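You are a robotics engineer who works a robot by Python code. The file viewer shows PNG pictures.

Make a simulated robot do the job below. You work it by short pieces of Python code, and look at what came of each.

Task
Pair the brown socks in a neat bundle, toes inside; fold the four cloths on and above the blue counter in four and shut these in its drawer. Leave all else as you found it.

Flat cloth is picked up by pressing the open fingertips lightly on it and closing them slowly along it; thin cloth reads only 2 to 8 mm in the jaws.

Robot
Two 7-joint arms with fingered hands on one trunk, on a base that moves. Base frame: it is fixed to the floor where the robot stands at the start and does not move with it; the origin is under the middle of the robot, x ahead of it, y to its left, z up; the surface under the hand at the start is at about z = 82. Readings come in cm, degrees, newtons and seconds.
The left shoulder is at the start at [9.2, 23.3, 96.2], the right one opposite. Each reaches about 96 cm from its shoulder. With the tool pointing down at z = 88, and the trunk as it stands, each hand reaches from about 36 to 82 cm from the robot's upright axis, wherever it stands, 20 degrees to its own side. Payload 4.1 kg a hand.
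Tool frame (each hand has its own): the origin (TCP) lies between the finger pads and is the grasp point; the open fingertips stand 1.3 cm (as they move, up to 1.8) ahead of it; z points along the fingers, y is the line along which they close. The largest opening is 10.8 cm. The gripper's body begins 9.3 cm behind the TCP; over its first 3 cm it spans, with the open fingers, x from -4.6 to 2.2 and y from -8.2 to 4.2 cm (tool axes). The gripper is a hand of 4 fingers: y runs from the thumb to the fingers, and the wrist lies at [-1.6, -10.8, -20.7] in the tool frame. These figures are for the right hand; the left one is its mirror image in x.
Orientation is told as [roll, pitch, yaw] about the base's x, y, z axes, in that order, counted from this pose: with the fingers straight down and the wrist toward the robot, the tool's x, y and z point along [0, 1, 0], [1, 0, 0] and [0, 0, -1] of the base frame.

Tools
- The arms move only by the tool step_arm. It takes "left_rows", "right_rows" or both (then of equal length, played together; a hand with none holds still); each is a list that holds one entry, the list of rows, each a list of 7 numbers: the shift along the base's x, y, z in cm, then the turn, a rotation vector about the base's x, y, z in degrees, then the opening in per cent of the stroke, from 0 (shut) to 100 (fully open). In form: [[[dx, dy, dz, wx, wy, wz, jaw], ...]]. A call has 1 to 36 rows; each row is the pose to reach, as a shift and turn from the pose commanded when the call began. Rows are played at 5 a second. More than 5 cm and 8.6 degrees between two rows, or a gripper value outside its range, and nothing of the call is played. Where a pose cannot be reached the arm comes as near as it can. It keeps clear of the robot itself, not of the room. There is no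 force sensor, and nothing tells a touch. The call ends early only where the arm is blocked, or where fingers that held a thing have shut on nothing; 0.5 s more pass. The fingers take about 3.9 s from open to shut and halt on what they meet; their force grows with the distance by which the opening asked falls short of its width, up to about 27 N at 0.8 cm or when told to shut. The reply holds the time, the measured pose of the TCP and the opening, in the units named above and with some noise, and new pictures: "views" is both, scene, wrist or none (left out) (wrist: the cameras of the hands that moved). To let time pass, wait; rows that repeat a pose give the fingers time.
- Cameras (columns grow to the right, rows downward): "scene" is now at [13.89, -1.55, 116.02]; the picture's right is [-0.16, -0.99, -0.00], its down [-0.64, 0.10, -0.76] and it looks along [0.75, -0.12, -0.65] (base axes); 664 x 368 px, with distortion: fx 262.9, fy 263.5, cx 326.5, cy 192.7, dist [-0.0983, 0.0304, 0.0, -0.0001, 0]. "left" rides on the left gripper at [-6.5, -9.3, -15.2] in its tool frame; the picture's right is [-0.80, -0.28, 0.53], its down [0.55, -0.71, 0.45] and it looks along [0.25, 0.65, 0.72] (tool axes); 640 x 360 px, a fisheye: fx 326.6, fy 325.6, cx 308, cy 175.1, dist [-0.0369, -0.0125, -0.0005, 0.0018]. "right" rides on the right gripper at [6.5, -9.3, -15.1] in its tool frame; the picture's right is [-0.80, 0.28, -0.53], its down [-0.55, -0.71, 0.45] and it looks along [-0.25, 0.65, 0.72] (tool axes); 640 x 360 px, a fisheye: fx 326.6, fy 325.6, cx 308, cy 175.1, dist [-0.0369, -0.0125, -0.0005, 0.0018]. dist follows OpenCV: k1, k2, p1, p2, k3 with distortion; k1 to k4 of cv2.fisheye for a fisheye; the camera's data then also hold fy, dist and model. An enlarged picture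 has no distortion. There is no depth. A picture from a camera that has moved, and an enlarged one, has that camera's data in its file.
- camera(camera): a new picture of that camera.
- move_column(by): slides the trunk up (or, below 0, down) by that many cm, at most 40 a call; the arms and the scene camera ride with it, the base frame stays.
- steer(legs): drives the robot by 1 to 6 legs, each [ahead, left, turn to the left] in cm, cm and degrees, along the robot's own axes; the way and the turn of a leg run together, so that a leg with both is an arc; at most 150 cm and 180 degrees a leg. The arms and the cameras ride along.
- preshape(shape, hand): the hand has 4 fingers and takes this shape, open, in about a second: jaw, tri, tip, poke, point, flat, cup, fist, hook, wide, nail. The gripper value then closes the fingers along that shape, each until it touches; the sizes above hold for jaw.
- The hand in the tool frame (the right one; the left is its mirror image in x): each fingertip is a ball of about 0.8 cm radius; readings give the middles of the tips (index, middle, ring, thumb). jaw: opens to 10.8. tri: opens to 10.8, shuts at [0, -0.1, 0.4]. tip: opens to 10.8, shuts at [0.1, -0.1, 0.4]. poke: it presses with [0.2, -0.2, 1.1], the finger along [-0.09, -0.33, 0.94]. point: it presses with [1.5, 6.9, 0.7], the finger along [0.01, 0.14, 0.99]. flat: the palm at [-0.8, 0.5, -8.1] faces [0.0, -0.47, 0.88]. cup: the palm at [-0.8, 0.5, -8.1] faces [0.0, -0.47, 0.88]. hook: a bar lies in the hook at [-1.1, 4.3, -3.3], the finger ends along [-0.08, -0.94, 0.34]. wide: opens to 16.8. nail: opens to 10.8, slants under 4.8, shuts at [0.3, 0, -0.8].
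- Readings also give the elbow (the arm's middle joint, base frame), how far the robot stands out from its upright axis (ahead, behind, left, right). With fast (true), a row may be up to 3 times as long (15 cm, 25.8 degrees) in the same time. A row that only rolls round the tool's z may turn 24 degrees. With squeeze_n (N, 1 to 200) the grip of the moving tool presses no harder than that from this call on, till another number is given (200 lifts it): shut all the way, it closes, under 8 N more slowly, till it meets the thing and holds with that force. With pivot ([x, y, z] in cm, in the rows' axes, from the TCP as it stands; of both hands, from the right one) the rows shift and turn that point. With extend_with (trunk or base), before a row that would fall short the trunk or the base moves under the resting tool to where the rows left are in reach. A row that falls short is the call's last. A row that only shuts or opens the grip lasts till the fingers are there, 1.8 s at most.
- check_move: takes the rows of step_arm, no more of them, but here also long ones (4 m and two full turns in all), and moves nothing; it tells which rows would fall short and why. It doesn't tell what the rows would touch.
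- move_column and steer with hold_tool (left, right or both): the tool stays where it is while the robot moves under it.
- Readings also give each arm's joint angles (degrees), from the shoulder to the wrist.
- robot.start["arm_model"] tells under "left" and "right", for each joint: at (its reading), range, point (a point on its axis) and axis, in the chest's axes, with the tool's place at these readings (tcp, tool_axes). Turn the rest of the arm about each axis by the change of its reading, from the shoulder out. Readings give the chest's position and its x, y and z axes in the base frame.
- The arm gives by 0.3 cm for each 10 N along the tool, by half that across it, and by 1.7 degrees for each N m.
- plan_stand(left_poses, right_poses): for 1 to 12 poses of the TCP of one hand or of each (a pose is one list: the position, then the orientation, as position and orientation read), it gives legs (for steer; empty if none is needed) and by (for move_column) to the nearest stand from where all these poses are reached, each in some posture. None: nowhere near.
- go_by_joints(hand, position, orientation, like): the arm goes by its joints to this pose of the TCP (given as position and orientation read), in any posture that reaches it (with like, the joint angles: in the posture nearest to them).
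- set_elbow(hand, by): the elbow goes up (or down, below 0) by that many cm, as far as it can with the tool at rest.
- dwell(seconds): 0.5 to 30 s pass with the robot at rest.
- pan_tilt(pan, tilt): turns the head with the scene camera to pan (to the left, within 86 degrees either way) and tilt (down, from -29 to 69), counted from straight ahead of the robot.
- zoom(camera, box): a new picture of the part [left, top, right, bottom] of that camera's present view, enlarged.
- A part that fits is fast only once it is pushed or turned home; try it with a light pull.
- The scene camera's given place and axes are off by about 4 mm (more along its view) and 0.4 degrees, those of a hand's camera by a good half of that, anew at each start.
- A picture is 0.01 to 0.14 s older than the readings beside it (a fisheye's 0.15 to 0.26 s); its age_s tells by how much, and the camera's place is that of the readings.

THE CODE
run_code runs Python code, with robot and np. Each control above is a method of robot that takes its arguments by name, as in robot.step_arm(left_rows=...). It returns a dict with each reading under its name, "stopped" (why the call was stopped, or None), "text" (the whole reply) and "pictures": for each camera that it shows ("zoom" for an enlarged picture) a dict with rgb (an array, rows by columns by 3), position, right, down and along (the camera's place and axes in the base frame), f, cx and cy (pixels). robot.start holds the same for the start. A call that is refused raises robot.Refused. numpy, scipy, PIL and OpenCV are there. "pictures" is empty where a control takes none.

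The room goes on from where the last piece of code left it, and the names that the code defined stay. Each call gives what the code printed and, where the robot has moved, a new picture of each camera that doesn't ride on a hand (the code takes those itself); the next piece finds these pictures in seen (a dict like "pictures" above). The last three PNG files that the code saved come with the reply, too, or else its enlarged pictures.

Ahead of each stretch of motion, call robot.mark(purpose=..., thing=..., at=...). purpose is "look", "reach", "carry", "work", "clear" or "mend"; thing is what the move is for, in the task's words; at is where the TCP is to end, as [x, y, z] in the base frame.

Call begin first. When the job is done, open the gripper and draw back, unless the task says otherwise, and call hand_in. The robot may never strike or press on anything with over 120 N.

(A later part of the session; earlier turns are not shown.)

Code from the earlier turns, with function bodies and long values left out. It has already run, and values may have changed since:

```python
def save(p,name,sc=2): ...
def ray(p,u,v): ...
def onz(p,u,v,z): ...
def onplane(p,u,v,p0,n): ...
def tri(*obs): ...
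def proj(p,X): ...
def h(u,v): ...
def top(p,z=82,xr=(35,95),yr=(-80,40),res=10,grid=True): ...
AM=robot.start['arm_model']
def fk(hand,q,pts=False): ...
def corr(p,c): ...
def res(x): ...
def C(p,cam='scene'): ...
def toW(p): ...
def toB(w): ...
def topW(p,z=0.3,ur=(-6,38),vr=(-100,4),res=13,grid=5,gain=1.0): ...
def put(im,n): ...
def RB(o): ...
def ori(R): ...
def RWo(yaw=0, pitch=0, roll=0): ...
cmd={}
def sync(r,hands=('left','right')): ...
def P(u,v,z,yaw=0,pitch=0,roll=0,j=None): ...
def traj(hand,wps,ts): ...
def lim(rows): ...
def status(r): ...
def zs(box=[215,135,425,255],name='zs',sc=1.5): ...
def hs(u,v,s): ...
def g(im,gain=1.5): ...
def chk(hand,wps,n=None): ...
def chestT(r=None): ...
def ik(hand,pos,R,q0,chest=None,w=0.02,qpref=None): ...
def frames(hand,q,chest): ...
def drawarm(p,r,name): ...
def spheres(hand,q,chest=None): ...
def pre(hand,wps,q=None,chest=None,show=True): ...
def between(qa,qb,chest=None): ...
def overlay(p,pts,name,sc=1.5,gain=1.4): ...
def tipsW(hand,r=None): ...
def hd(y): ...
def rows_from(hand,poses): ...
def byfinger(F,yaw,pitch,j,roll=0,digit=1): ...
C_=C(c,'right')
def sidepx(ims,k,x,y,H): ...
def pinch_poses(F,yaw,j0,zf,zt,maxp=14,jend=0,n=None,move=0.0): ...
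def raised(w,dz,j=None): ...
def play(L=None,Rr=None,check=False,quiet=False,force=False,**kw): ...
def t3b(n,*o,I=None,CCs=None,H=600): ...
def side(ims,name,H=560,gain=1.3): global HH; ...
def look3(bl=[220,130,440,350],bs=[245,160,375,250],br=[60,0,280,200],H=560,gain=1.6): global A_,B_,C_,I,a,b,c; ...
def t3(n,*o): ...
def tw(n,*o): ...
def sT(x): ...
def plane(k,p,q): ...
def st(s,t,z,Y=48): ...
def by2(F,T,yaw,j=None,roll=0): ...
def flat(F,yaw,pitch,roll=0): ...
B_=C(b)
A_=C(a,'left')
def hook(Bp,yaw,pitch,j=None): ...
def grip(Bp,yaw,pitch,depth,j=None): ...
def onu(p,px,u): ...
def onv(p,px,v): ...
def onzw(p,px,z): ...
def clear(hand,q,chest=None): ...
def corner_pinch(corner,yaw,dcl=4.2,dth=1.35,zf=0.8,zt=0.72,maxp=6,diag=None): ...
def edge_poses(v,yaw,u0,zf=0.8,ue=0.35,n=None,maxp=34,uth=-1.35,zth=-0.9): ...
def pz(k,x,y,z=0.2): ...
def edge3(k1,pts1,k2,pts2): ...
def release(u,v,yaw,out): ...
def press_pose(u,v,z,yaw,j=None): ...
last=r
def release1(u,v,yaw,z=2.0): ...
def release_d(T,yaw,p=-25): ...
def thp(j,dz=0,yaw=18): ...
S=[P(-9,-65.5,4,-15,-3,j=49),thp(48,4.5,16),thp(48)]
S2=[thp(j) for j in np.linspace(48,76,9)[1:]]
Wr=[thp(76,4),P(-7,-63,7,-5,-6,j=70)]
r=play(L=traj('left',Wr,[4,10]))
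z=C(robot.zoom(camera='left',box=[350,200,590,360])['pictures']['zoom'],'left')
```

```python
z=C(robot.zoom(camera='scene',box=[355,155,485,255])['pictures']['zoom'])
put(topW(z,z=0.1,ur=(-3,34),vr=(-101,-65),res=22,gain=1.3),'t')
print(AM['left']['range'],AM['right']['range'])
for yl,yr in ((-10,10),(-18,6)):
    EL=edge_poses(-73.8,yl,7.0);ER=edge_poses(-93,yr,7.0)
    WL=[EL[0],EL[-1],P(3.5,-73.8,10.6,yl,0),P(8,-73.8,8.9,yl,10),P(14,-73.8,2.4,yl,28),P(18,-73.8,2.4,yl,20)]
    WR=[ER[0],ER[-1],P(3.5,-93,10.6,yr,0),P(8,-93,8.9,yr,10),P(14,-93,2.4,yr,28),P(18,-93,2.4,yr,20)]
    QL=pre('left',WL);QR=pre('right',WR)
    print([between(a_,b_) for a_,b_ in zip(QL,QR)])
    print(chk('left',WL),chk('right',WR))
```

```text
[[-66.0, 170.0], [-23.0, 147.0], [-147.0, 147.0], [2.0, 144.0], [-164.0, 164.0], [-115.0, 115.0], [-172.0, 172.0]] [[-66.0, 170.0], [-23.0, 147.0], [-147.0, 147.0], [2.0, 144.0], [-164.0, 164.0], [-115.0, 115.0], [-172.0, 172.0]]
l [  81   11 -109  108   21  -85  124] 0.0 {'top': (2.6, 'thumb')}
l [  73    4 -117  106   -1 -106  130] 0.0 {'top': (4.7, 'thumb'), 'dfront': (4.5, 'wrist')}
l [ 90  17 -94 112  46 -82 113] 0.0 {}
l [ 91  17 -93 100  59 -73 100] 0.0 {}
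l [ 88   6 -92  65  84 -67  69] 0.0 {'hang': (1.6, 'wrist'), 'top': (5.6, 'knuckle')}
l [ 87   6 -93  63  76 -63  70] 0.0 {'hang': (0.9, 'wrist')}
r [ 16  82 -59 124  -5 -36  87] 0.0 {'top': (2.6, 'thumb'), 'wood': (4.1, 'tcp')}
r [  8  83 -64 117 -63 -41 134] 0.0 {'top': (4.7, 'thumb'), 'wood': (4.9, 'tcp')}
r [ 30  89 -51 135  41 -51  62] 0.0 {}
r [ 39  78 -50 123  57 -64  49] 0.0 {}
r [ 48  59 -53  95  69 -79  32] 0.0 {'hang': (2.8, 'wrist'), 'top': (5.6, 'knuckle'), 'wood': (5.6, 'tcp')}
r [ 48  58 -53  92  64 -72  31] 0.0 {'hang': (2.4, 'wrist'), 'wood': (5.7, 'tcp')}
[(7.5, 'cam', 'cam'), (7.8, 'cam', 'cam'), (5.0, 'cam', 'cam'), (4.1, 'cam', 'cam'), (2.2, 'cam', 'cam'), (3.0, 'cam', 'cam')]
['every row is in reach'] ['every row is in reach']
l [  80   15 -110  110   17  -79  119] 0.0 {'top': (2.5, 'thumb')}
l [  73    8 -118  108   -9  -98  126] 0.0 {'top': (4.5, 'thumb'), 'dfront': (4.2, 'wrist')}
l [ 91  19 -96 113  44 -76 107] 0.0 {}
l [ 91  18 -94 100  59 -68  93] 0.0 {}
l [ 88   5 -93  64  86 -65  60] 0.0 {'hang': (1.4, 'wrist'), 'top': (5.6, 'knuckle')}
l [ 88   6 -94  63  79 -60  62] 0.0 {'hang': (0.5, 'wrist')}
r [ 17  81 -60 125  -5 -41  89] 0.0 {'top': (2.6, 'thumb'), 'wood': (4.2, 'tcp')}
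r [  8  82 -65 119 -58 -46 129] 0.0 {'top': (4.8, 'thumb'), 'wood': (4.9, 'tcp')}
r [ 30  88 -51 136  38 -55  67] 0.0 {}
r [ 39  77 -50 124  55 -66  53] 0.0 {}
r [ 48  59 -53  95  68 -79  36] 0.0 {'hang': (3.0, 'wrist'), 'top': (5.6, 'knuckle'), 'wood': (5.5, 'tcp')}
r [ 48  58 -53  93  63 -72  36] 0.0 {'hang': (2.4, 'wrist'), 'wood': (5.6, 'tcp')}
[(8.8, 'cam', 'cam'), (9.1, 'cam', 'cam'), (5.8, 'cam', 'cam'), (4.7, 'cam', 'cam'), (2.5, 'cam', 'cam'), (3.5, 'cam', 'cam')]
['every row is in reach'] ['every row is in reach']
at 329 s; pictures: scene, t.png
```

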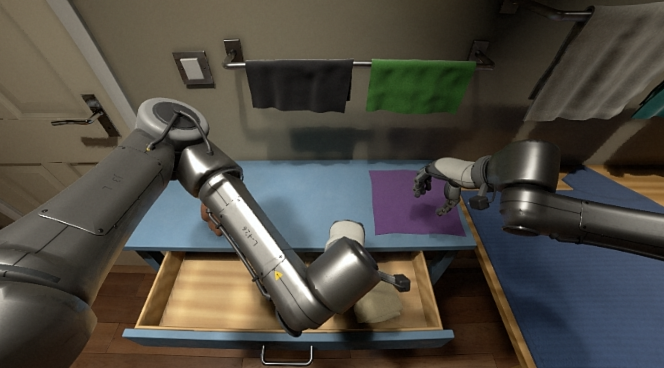

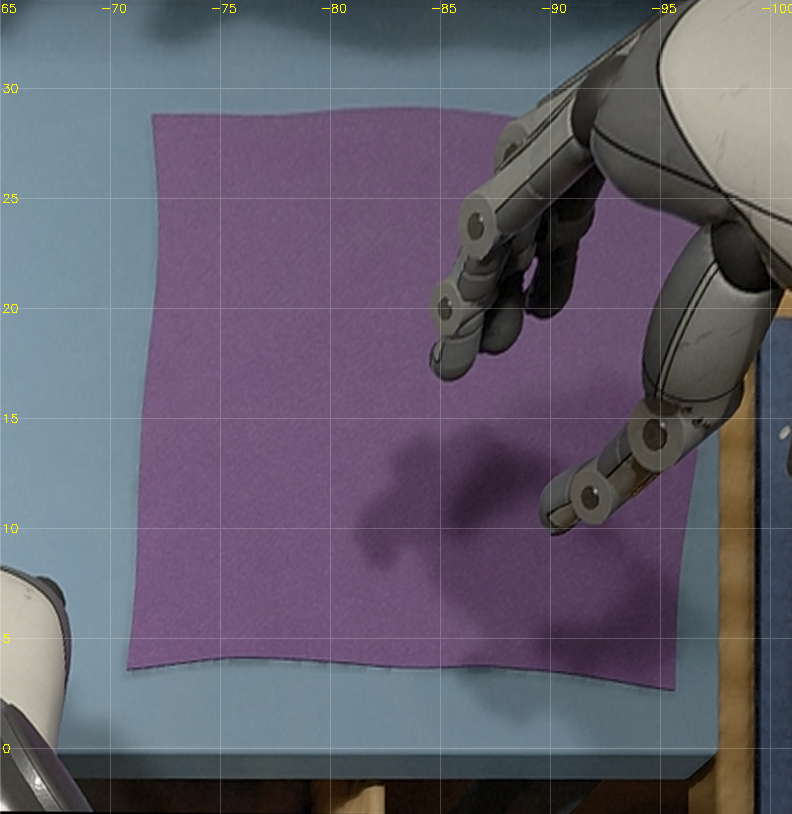

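```python
yl,yr=-14,10
EL=edge_poses(-73.8,yl,7.4,n=16);ER=edge_poses(-92.7,yr,6.5,n=16)
robot.mark(purpose='reach',thing='near corners of the purple cloth',at=list(EL[0][0]))
r=play(L=traj('left',[P(-1.5,-68.5,7,-9,-8,j=EL[0][2]),raised(EL[0],3.2)],[5,11]),Rr=traj('right',[P(3,-89,9.5,19,-8,j=ER[0][2]),raised(ER[0],3.2)],[5,11]))
if max(tipsW('left')[3,0],tipsW('right')[3,0])<-1.05:
    r=play(L=np.vstack([traj('left',[EL[0]],[4]),rows_from('left',EL[1:11])]),Rr=np.vstack([traj('right',[ER[0]],[4]),rows_from('right',ER[1:11])]))
look3(bl=[220,130,440,350],bs=[350,165,490,265],br=[200,130,420,350])
```

```text
left W [  2.97 -72.84   3.46] rpy [ -0.   -11.2  -14.11] w 7.41 err [ 0.02 -0.14 -0.03] elbowW [ -1.8 -37.3  34.5] q [84.7, 14.9, -107.5, 113.0, 22.9, -82.6, 122.2]
   tipsW [[7.13, -74.77, 4.0], [7.63, -72.94, 3.91], [8.06, -71.11, 4.41], [-1.11, -71.31, 2.3]]
right W [  2.52 -93.59   3.46] rpy [ -0.   -12.9    9.99] w 6.54 err [ 0.03 -0.19 -0.03] elbowW [ -38.16 -118.45   28.7 ] q [3.8, 78.2, -39.8, 130.0, 6.8, -41.6, 70.4]
   tipsW [[6.27, -92.05, 4.08], [6.7, -93.77, 4.06], [6.91, -95.64, 4.38], [-1.27, -94.7, 2.24]]
t 331.7 stopped None chest [-48.49 -57.74  38.23]
left W [  0.65 -73.41   0.37] rpy [  0.   -21.9  -14.11] w 3.99 err [-0.03 -0.19  0.1 ] elbowW [ -2.97 -39.75  30.1 ] q [80.0, 9.1, -115.0, 110.7, 9.1, -91.8, 129.6]
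   tipsW [[2.59, -74.62, 0.92], [3.23, -73.01, 1.0], [3.27, -71.35, 1.27], [-1.57, -72.67, -0.69]]
right W [  0.48 -93.24   0.37] rpy [ -0.1  -24.    10.09] w 2.77 err [-0.02 -0.16  0.1 ] elbowW [ -45.6  -115.43   20.7 ] q [-12.4, 64.8, -29.2, 124.7, -15.6, -31.8, 72.2]
   tipsW [[2.33, -92.13, 0.85], [2.83, -93.82, 0.94], [2.88, -95.56, 1.28], [-1.09, -93.6, -0.72]]
t 335.0 stopped None chest [-48.62 -57.72  38.27]
at 336 s; pictures: scene, a.png
```

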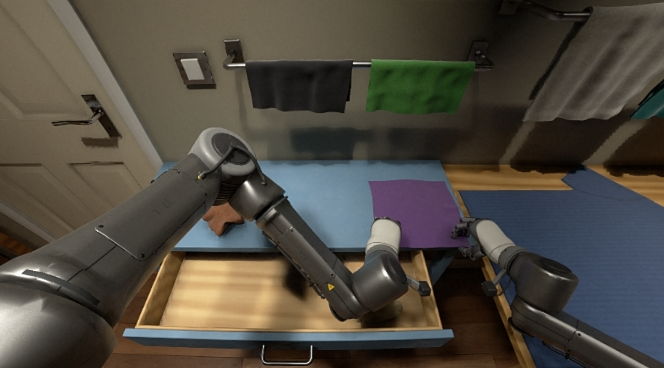

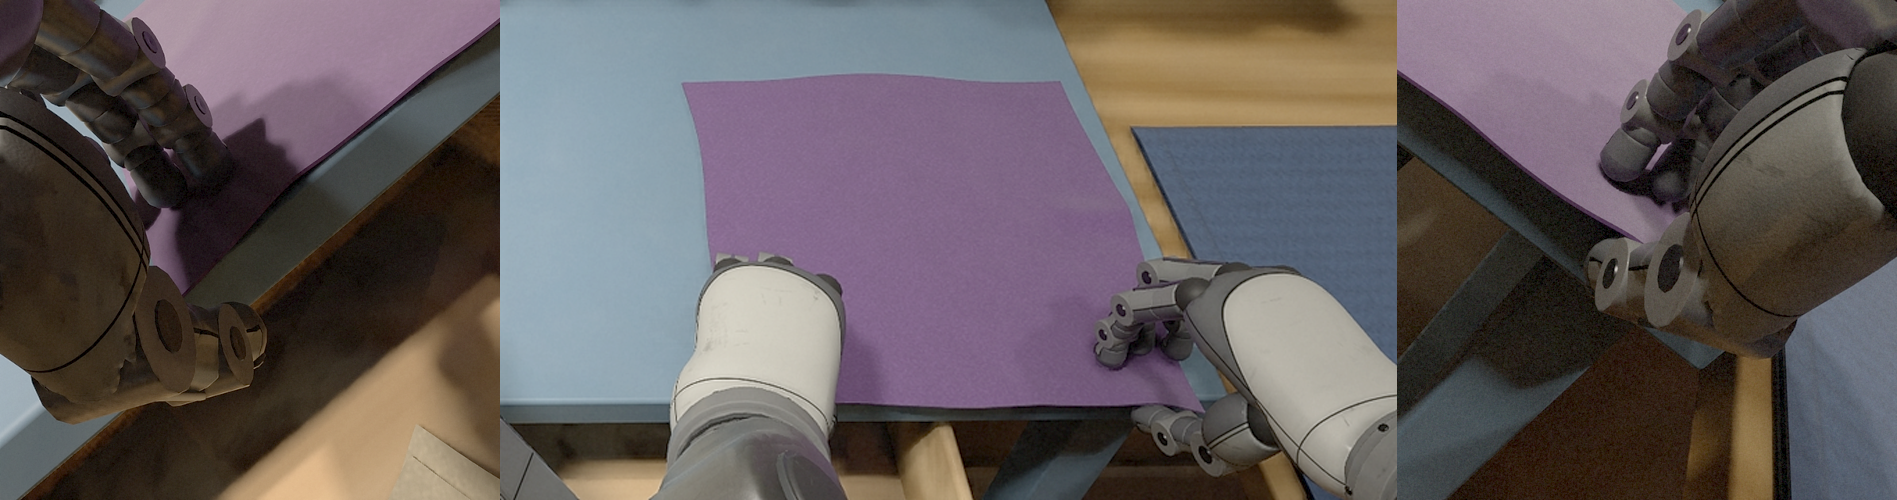

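```python
r=play(L=rows_from('left',EL[11:]),Rr=rows_from('right',ER[11:]))
look3(bl=[220,130,440,350],bs=[350,165,490,265],br=[200,130,420,350])
```

```text
left W [ -0.69 -73.71   0.62] rpy [ -0.1  -34.   -13.71] w 0.76 err [ 0.03 -0.18  0.08] elbowW [ -4.25 -41.58  27.  ] q [76.6, 4.8, -120.0, 108.3, -1.7, -102.7, 132.6]
   tipsW [[0.19, -74.78, 0.89], [0.51, -72.92, 1.01], [0.5, -71.23, 1.07], [-0.86, -73.79, 0.48]]
right W [ -0.75 -93.03   0.67] rpy [ -0.1  -34.3   10.29] w 0.42 err [-0.03 -0.14  0.12] elbowW [ -51.93 -110.45   14.9 ] q [-21.6, 51.7, -18.8, 121.3, -29.0, -20.0, 71.1]
   tipsW [[-0.06, -92.09, 0.75], [0.46, -93.66, 0.91], [0.13, -95.58, 0.94], [-1.11, -92.96, 0.34]]
t 338.6 stopped None chest [-48.65 -57.69  38.2 ]
at 340 s; pictures: scene, a.png
```

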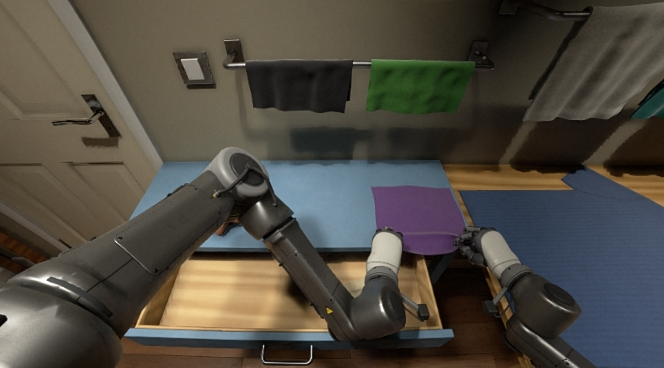

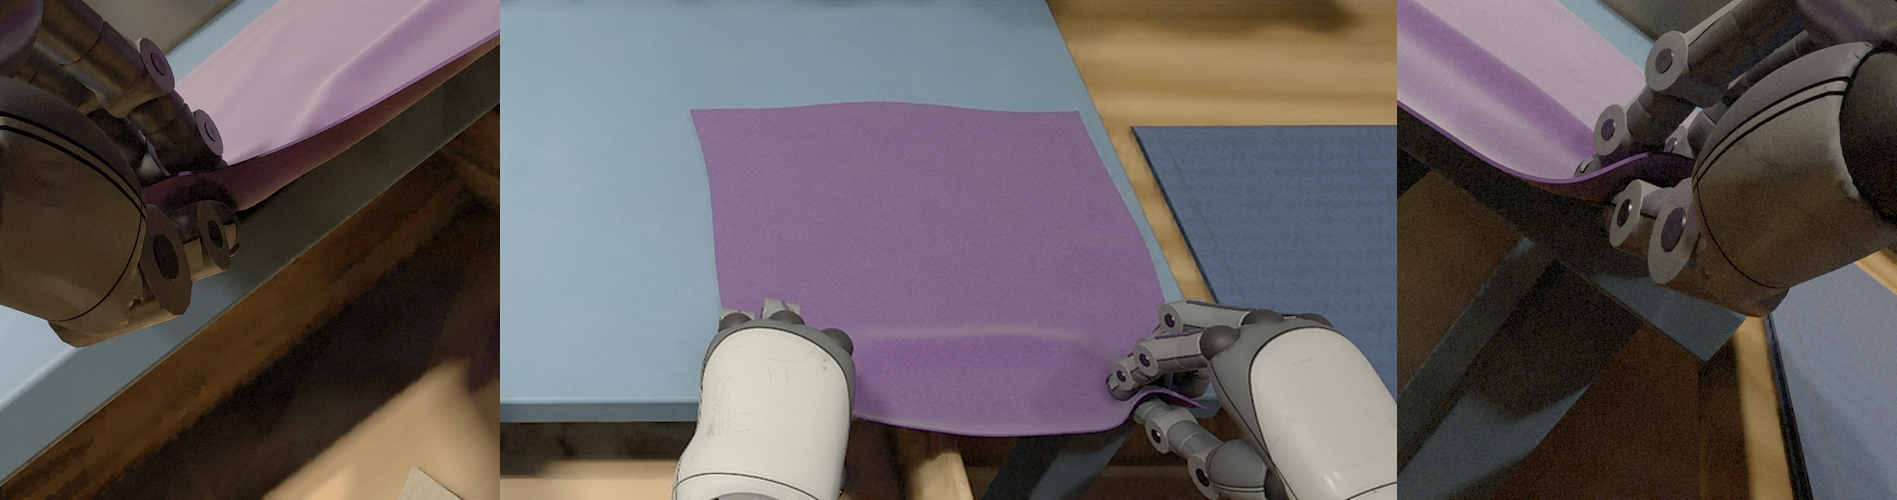

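```python
vl,vr=-73.55,-92.85
robot.mark(purpose='work',thing='fold the purple cloth in half',at=list(toB([14,-83,2.4])))
def lift1(v,y): return [P(-1.6,v,4.5,y,-26),P(-1.2,v,8.6,y,-15),P(3.5,v,10.6,y,0)]
r=play(L=traj('left',lift1(vl,yl),[4,8,13]),Rr=traj('right',lift1(vr,yr),[4,8,13]))
look3(bl=[220,100,520,360],bs=[350,165,490,265],br=[120,100,420,360])
```

```text
left W [  3.52 -73.75  10.55] rpy [ -0.1    0.1  -14.01] w 0.0 err [ 0.02 -0.2  -0.05] elbowW [ -1.4  -35.94  36.6 ] q [85.6, 18.0, -90.5, 113.5, 42.2, -83.9, 106.6]
   tipsW [[4.11, -74.93, 10.02], [4.42, -73.02, 10.24], [4.5, -71.24, 10.54], [3.35, -73.88, 10.45]]
right W [  3.52 -92.95  10.58] rpy [ 0.1  -0.2   9.99] w 0.0 err [ 0.02 -0.1  -0.02] elbowW [ -32.74 -118.75   35.9 ] q [23.8, 86.1, -42.8, 135.9, 41.2, -54.6, 59.8]
   tipsW [[4.21, -91.95, 10.03], [4.36, -93.81, 10.17], [4.1, -95.6, 10.59], [3.45, -92.77, 10.42]]
t 343.8 stopped None chest [-48.44 -57.72  38.25]
at 344 s; pictures: scene, a.png
```

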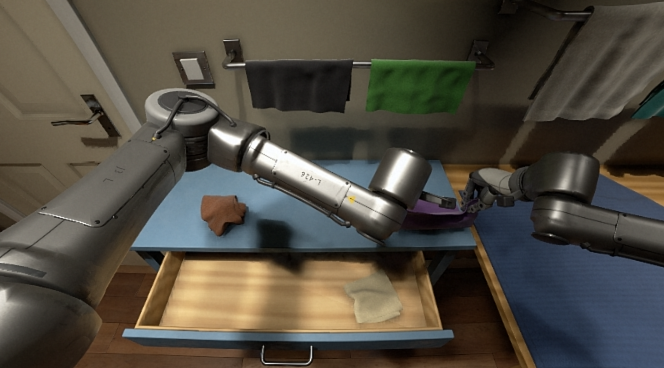

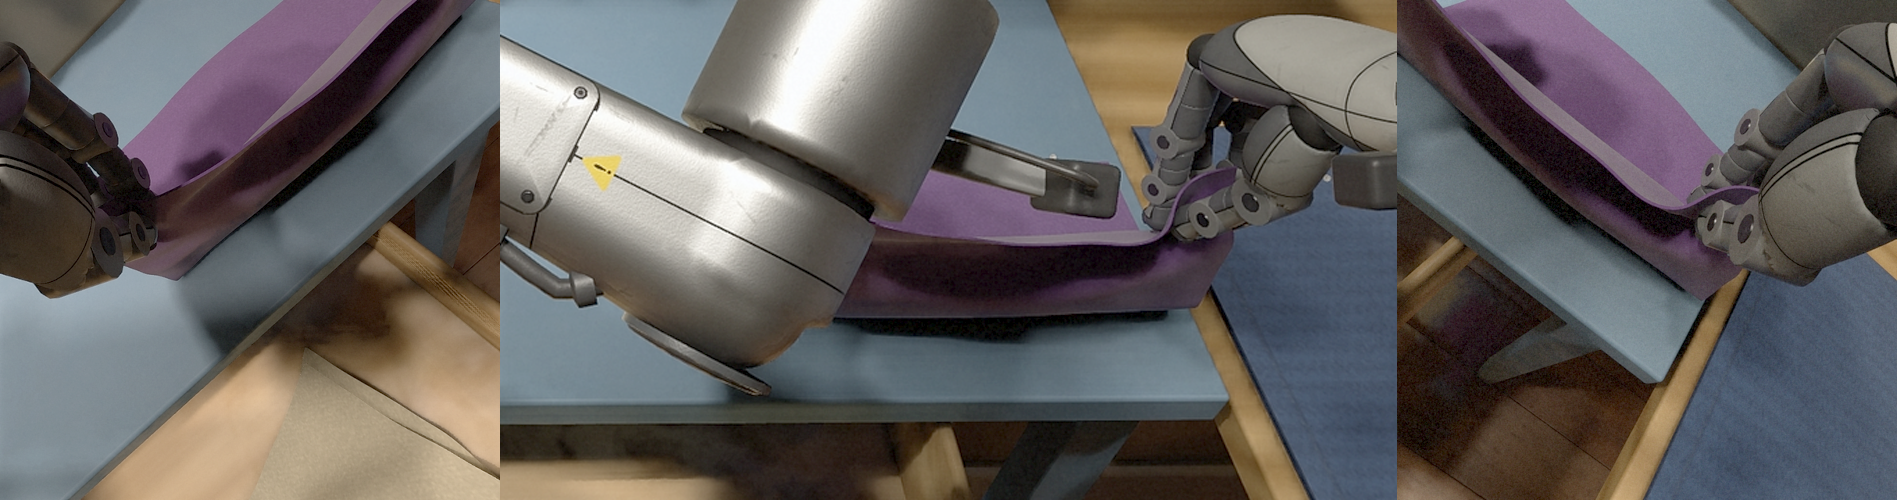

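```python
zl=C(robot.camera(camera='left')['pictures']['left'],'left');zr=C(robot.camera(camera='right')['pictures']['right'],'right')
put(np.hstack([topW(zl,z=0.15,ur=(-3,26),vr=(-101,-65),res=22,gain=1.4),topW(zr,z=0.15,ur=(-3,26),vr=(-101,-65),res=22,gain=1.4)]),'t')
look3(bl=[220,0,520,260],bs=[340,265,412,330],br=[120,0,420,260])
```

```text
at 344 s; pictures: t.png, a.png
```

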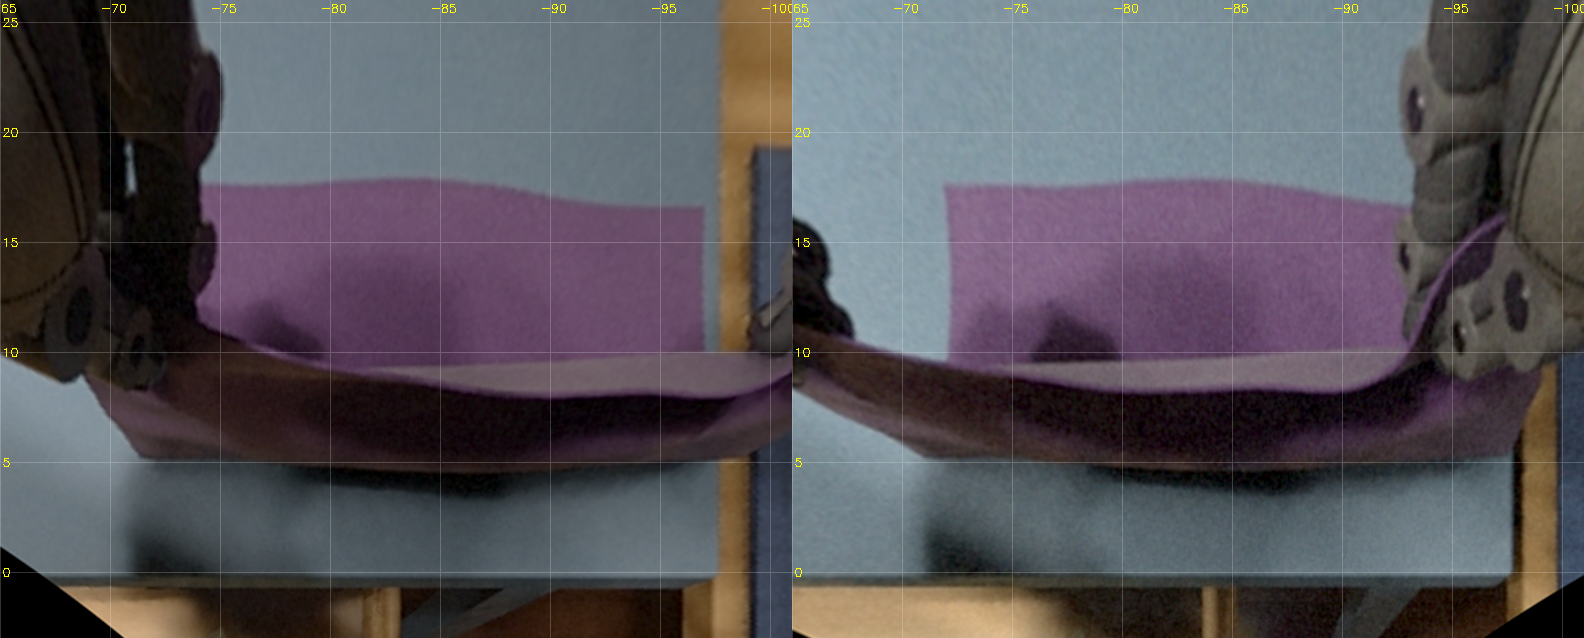

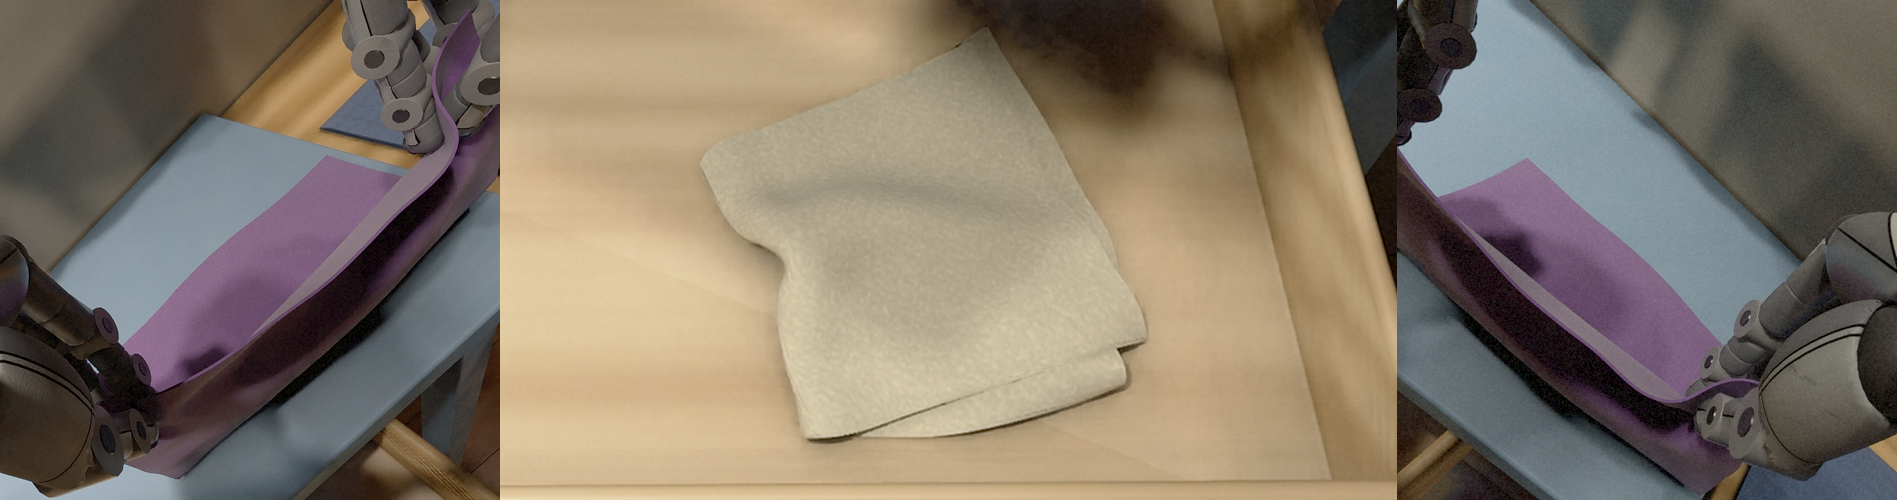

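```python
def lay1(v0,v1,y,uf): return [P(8+(uf-14)*0.4,v0+(v1-v0)*0.4,8.9,y,10),P(uf-1.7,v0+(v1-v0)*0.85,5.6,y,20),P(uf,v1,2.4,y,28)]
ul,ur_=14.8,13.8;vl1,vr1=-74.65,-93.95
WL=lay1(vl,vl1,yl,ul);WR=lay1(vr,vr1,yr,ur_)
QL=pre('left',WL+release(ul,vl1,yl,1));QR=pre('right',WR+release(ur_,vr1,yr,-1));print([between(a_,b_) for a_,b_ in zip(QL,QR)])
r=play(L=traj('left',WL,[5,10,15]),Rr=traj('right',WR,[5,10,15]))
look3(bl=[220,60,520,340],bs=[350,165,490,265],br=[120,60,420,340])
```

```text
l [ 87  17 -89  99  56 -75  93] 0.0 {}
l [ 87  11 -88  78  71 -69  76] 0.0 {'hang': (5.6, 'wrist')}
l [ 86   3 -88  59  82 -69  61] 0.0 {'hang': (0.7, 'wrist'), 'top': (5.6, 'knuckle')}
l [ 86   5 -89  63  79 -68  64] 0.0 {'hang': (1.4, 'wrist')}
l [ 85   6 -89  67  72 -66  69] 0.0 {'hang': (2.6, 'wrist')}
l [ 85  12 -89  80  58 -67  81] 0.0 {}
l [ 83  25 -89 110  36 -70  90] 0.0 {}
r [ 34  75 -43 123  57 -67  46] 0.0 {}
r [ 41  64 -45 107  64 -77  36] 0.0 {}
r [ 45  57 -47  95  66 -82  30] 0.0 {'hang': (3.5, 'wrist'), 'top': (5.6, 'knuckle'), 'wood': (5.0, 'tcp')}
r [ 44  58 -47  97  65 -81  31] 0.0 {'hang': (4.2, 'wrist'), 'wood': (5.2, 'tcp')}
r [ 43  60 -46  99  62 -75  32] 0.0 {'hang': (5.3, 'wrist')}
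r [ 39  65 -45 108  57 -67  38] 0.0 {}
r [ 28  88 -44 124  57 -38  35] 0.0 {}
[(4.7, 'cam', 'cam'), (3.5, 'cam', 'cam'), (2.5, 'cam', 'cam'), (2.9, 'cam', 'cam'), (3.1, 'cam', 'cam'), (4.3, 'cam', 'cam'), (17.5, 'cam', 'cam')]
left W [ 14.88 -74.81   2.43] rpy [  0.    28.2  -14.11] w 0.0 err [ 0.08 -0.16  0.03] elbowW [ -3.42 -44.84  33.3 ] q [84.2, 3.4, -85.0, 60.4, 78.6, -71.7, 61.6]
   tipsW [[15.28, -75.93, 1.48], [15.56, -74.03, 1.83], [15.83, -72.29, 2.26], [14.74, -75.04, 2.36]]
right W [ 13.82 -94.06   2.32] rpy [ 0.2  27.7  10.09] w 0.0 err [ 0.02 -0.11 -0.08] elbowW [ -17.06 -110.45   29.8 ] q [49.9, 62.1, -56.7, 96.8, 70.7, -75.7, 33.2]
   tipsW [[14.19, -93.06, 1.36], [14.44, -94.94, 1.65], [14.39, -96.71, 2.27], [13.68, -93.7, 2.22]]
t 348.2 stopped None chest [-48.31 -57.74  38.2 ]
at 348 s; pictures: scene, a.png
```

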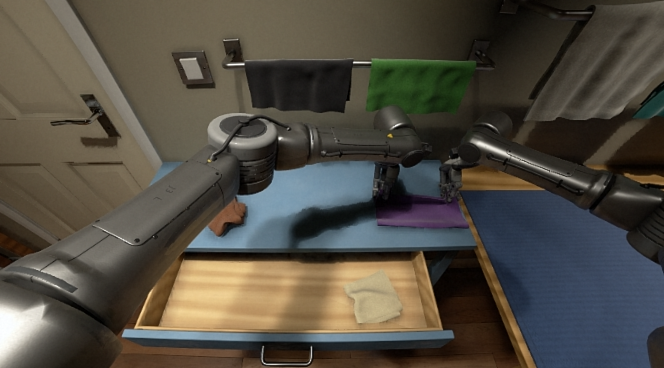

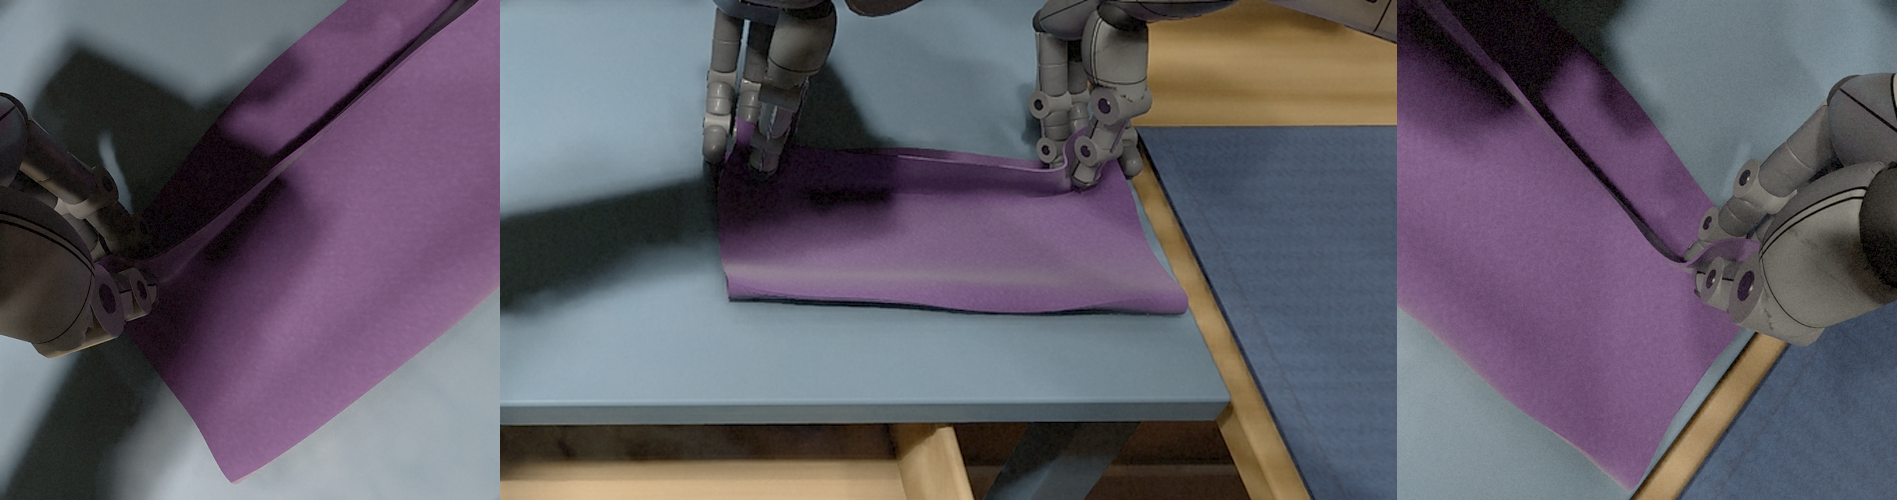

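```python
WL=release(ul,vl1,yl,1);WR=release(ur_,vr1,yr,-1)
WL[-1]=P(10.5,-73,11,-35,-3,j=58);WR[-1]=P(6,-98,13,28,-6,j=44)
robot.mark(purpose='clear',thing='purple cloth',at=list(WL[-1][0]))
r=play(L=traj('left',WL,[4,9,13,20]),Rr=traj('right',WR,[4,9,13,20]))
look3(bl=[220,60,560,360],bs=[350,165,490,265],br=[80,60,420,360])
put(np.hstack([topW(x,z=0.4,ur=(-3,26),vr=(-101,-65),res=17,gain=1.4) for x in (A_,B_,C_)]),'t')
```

```text
left W [ 10.48 -73.14  11.09] rpy [  0.1   -3.1  -34.81] w 6.0 err [-0.02 -0.14  0.09] elbowW [ -1.42 -31.29  37.5 ] q [84.9, 25.0, -91.2, 106.3, 39.8, -60.4, 81.9]
   tipsW [[13.03, -76.01, 10.94], [14.13, -74.58, 10.86], [15.27, -73.11, 11.28], [7.58, -70.58, 10.58]]
right W [  6.02 -98.17  12.97] rpy [ 0.   -6.4  27.89] w 4.67 err [ 0.02 -0.17 -0.03] elbowW [ -35.12 -119.1    42.2 ] q [24.6, 96.3, -43.3, 126.6, 64.8, -28.5, 26.4]
   tipsW [[8.4, -95.95, 12.8], [9.25, -97.59, 12.9], [10.11, -99.19, 13.27], [3.42, -99.9, 12.34]]
t 352.7 stopped None chest [-48.47 -57.72  38.25]
at 353 s; pictures: scene, a.png, t.png
```

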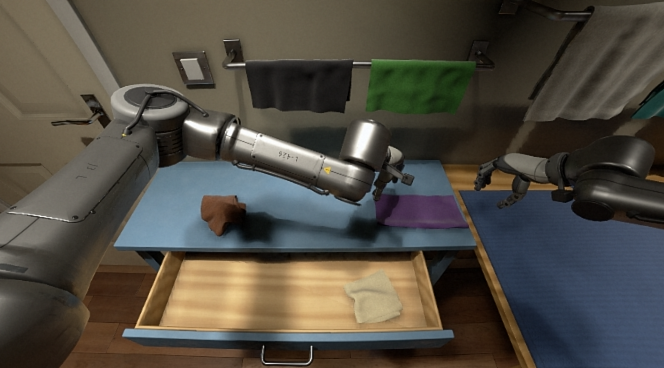

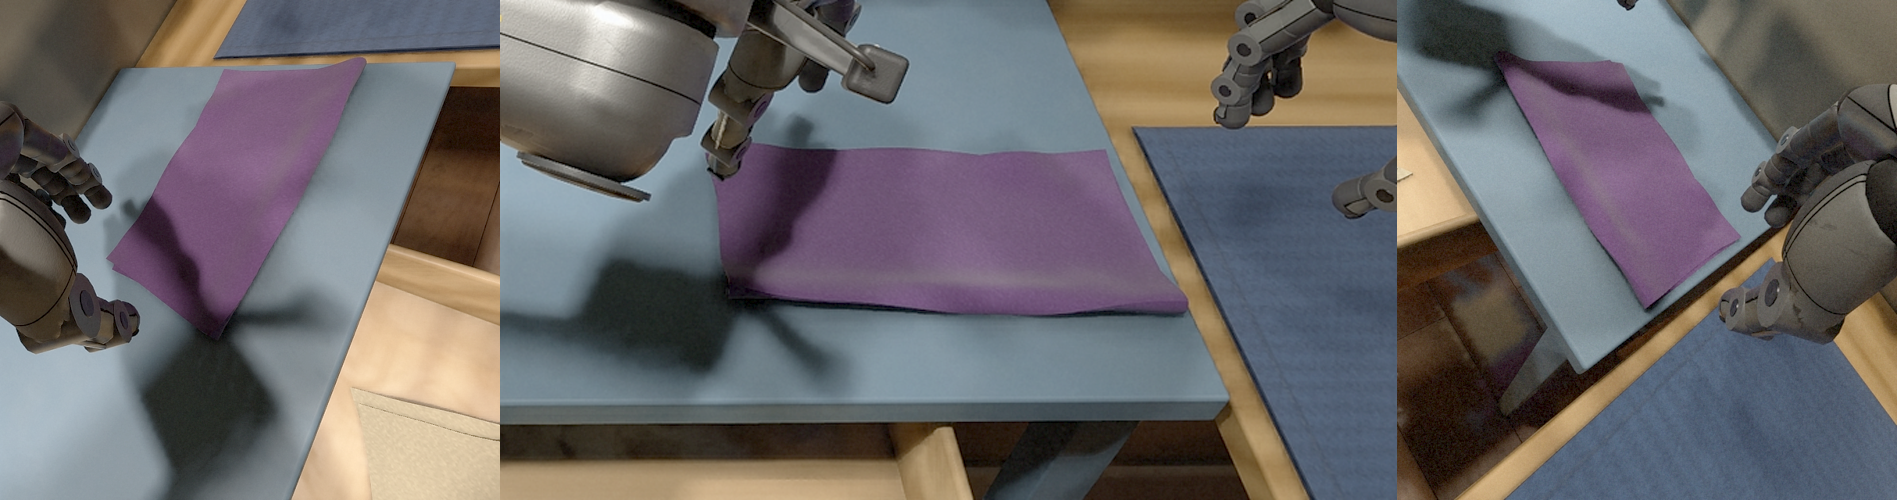

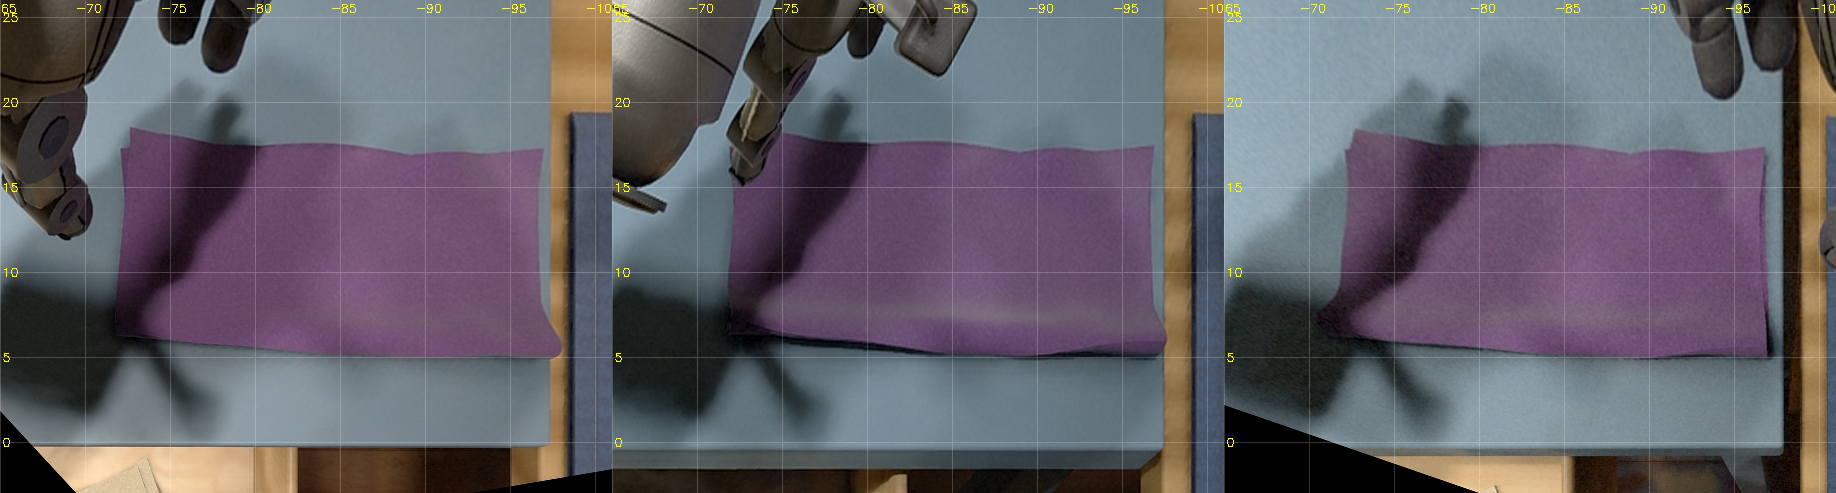

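```python
Wa=[press_pose(11.4,-83.4,5,-84,80),press_pose(11.4,-84.2,1.3,-90,80)]
Wb=[press_pose(12.2,-77.5,1.2,-76),press_pose(13.2,-69.5,1.2,-42),press_pose(13.9,-66,1.2,2.3)]
Q=pre('left',Wa+Wb);print([between(q,last['right_joint angles']) for q in Q])
robot.mark(purpose='work',thing='turn the halved purple cloth for its second fold',at=list(Wb[-1][0]))
r=play(L=traj('left',Wa,[10,15]),quiet=True);print(tipsW('left'),toW(np.array(r['left_position']))-toW(cmd['left'][0]))
r=play(L=traj('left',Wb[:2],[7,14]))
look3(bl=[220,60,560,360],bs=[320,165,460,265],br=[40,0,380,300])
```

```text
l [ 85   8 -86  73  89 -38  -4] 0.0 {'hang': (4.2, 'wrist')}
l [ 83   3 -86  63  98 -39 -21] 0.0 {'hang': (3.6, 'wrist'), 'top': (4.1, 'thumb')}
l [ 78  15 -88  81  73 -36  12] 0.0 {'hang': (5.2, 'wrist'), 'top': (4.0, 'thumb')}
l [ 71  25 -89  96  37 -51  63] 0.0 {'top': (4.0, 'thumb')}
l [ 71  20 -89  97  32 -82 104] 0.0 {'top': (4.0, 'thumb')}
[(10.1, 'knuckle', 'tcp'), (10.2, 'knuckle', 'tcp'), (16.6, 'knuckle', 'tcp'), (24.8, 'knuckle', 'knuckle'), (20.0, 'cam', 'knuckle')]
[[ 10.54 -89.47   0.99]
 [ 12.45 -89.4    0.98]
 [ 14.24 -89.48   1.31]
 [ 11.96 -79.27   1.14]] [-0.   -0.19  0.08]
left W [ 13.26 -69.68   1.37] rpy [  0.3   -0.8  -42.01] w 8.47 err [ 0.06 -0.18  0.17] elbowW [ -2.51 -29.1   31.7 ] q [76.4, 25.5, -95.1, 96.9, 36.9, -47.3, 69.7]
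   tipsW [[16.47, -73.71, 1.01], [17.61, -72.38, 0.98], [18.94, -70.96, 1.36], [9.83, -65.84, 1.1]]
right W [  6.03 -98.2   12.95] rpy [ 0.1  -6.3  27.79] w 4.67 err [ 0.03 -0.2  -0.05] elbowW [ -35.12 -119.1    42.2 ] q [24.8, 96.2, -43.4, 126.6, 65.0, -28.7, 26.3]
   tipsW [[8.41, -95.97, 12.77], [9.26, -97.61, 12.87], [10.12, -99.22, 13.24], [3.42, -99.92, 12.32]]
t 359.5 stopped None chest [-48.48 -57.72  38.23]
at 359 s; pictures: scene, a.png
```

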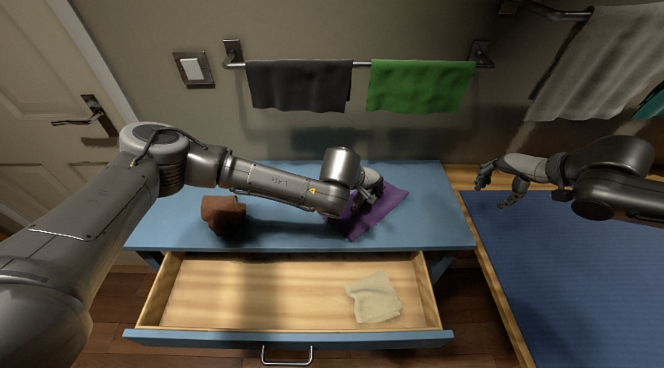

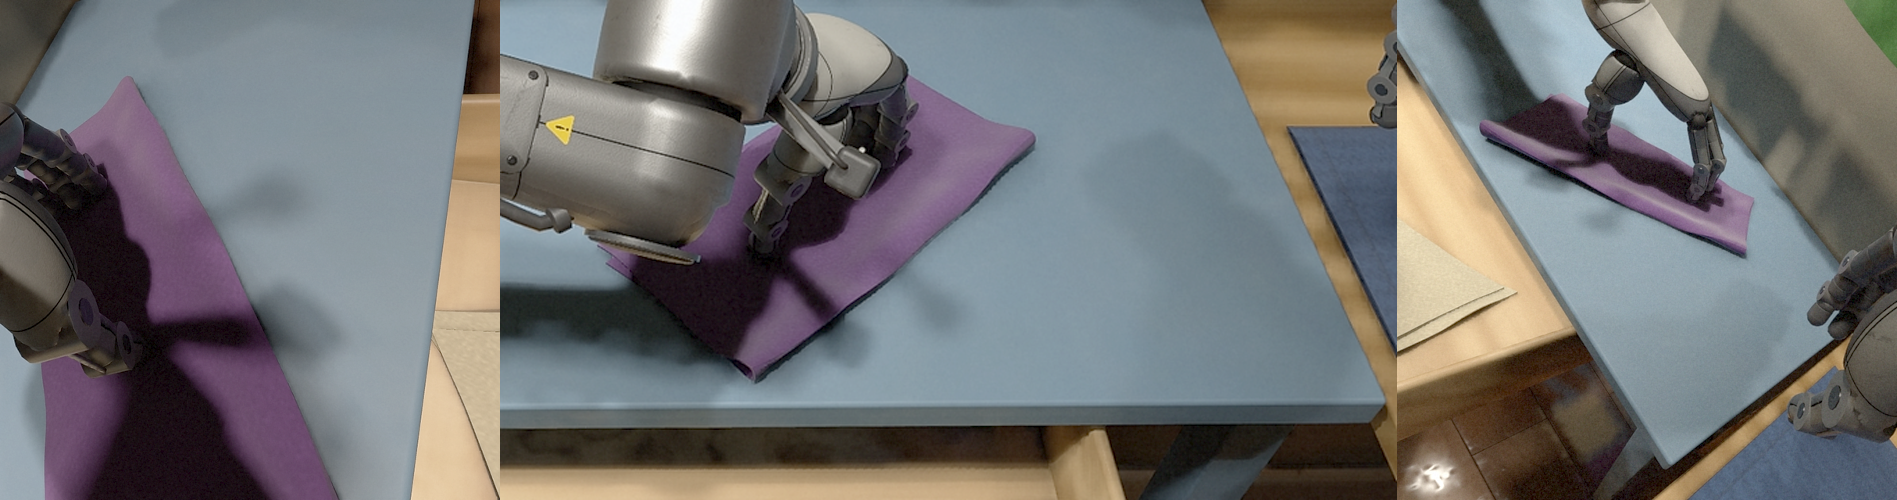

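```python
r=play(L=traj('left',Wb[2:],[9]),quiet=True)
look3(bl=[220,60,560,360],bs=[300,165,440,265],br=[40,0,300,220])
put(np.hstack([topW(x,z=0.5,ur=(-3,30),vr=(-80,-52),res=19,gain=1.6) for x in (A_,B_,C_)]),'t')
```

```text
at 362 s; pictures: scene, a.png, t.png
```

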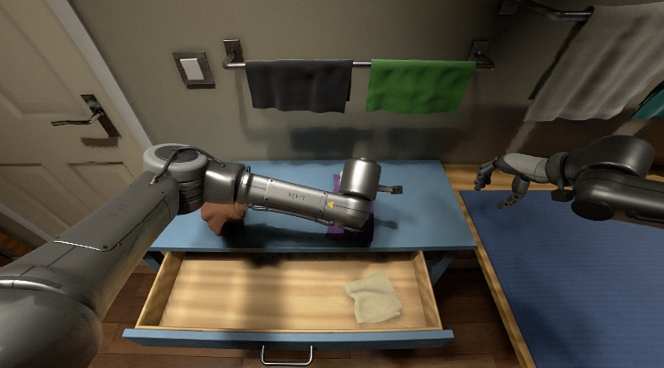

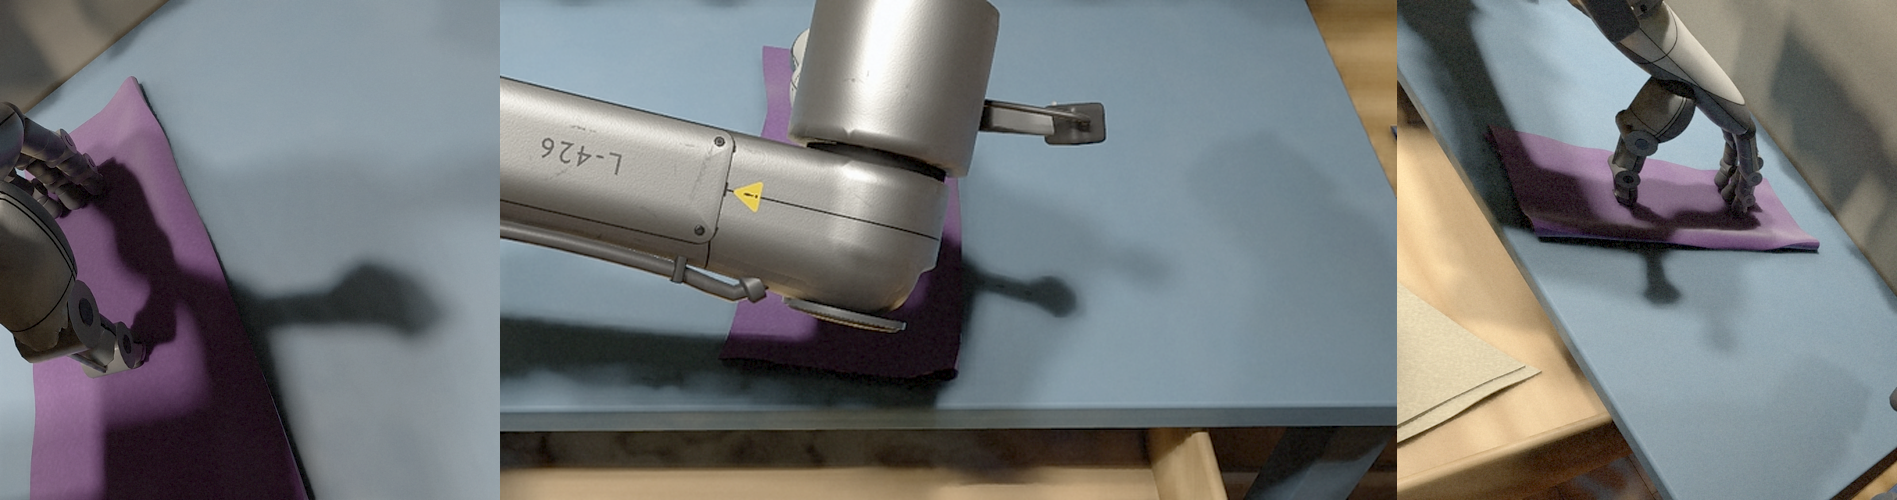

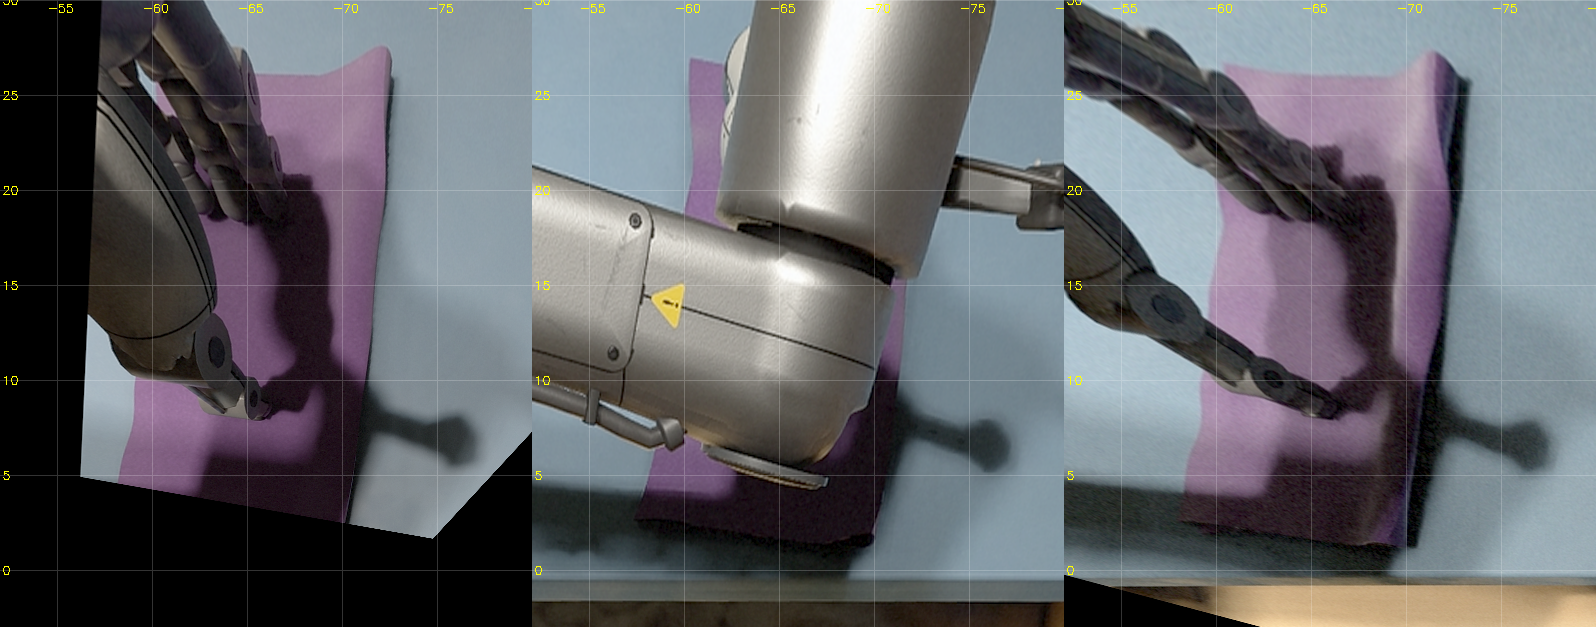

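```python
r=play(L=traj('left',[press_pose(13.9,-66,1.2,8.5)],[3]),quiet=True)
look3(bl=[220,60,560,360],bs=[300,165,440,265],br=[40,0,300,220])
put(np.hstack([topW(x,z=0.5,ur=(-3,30),vr=(-80,-52),res=19,gain=1.8) for x in (A_,B_,C_)]),'t')
```

```text
at 363 s; pictures: scene, a.png, t.png
```

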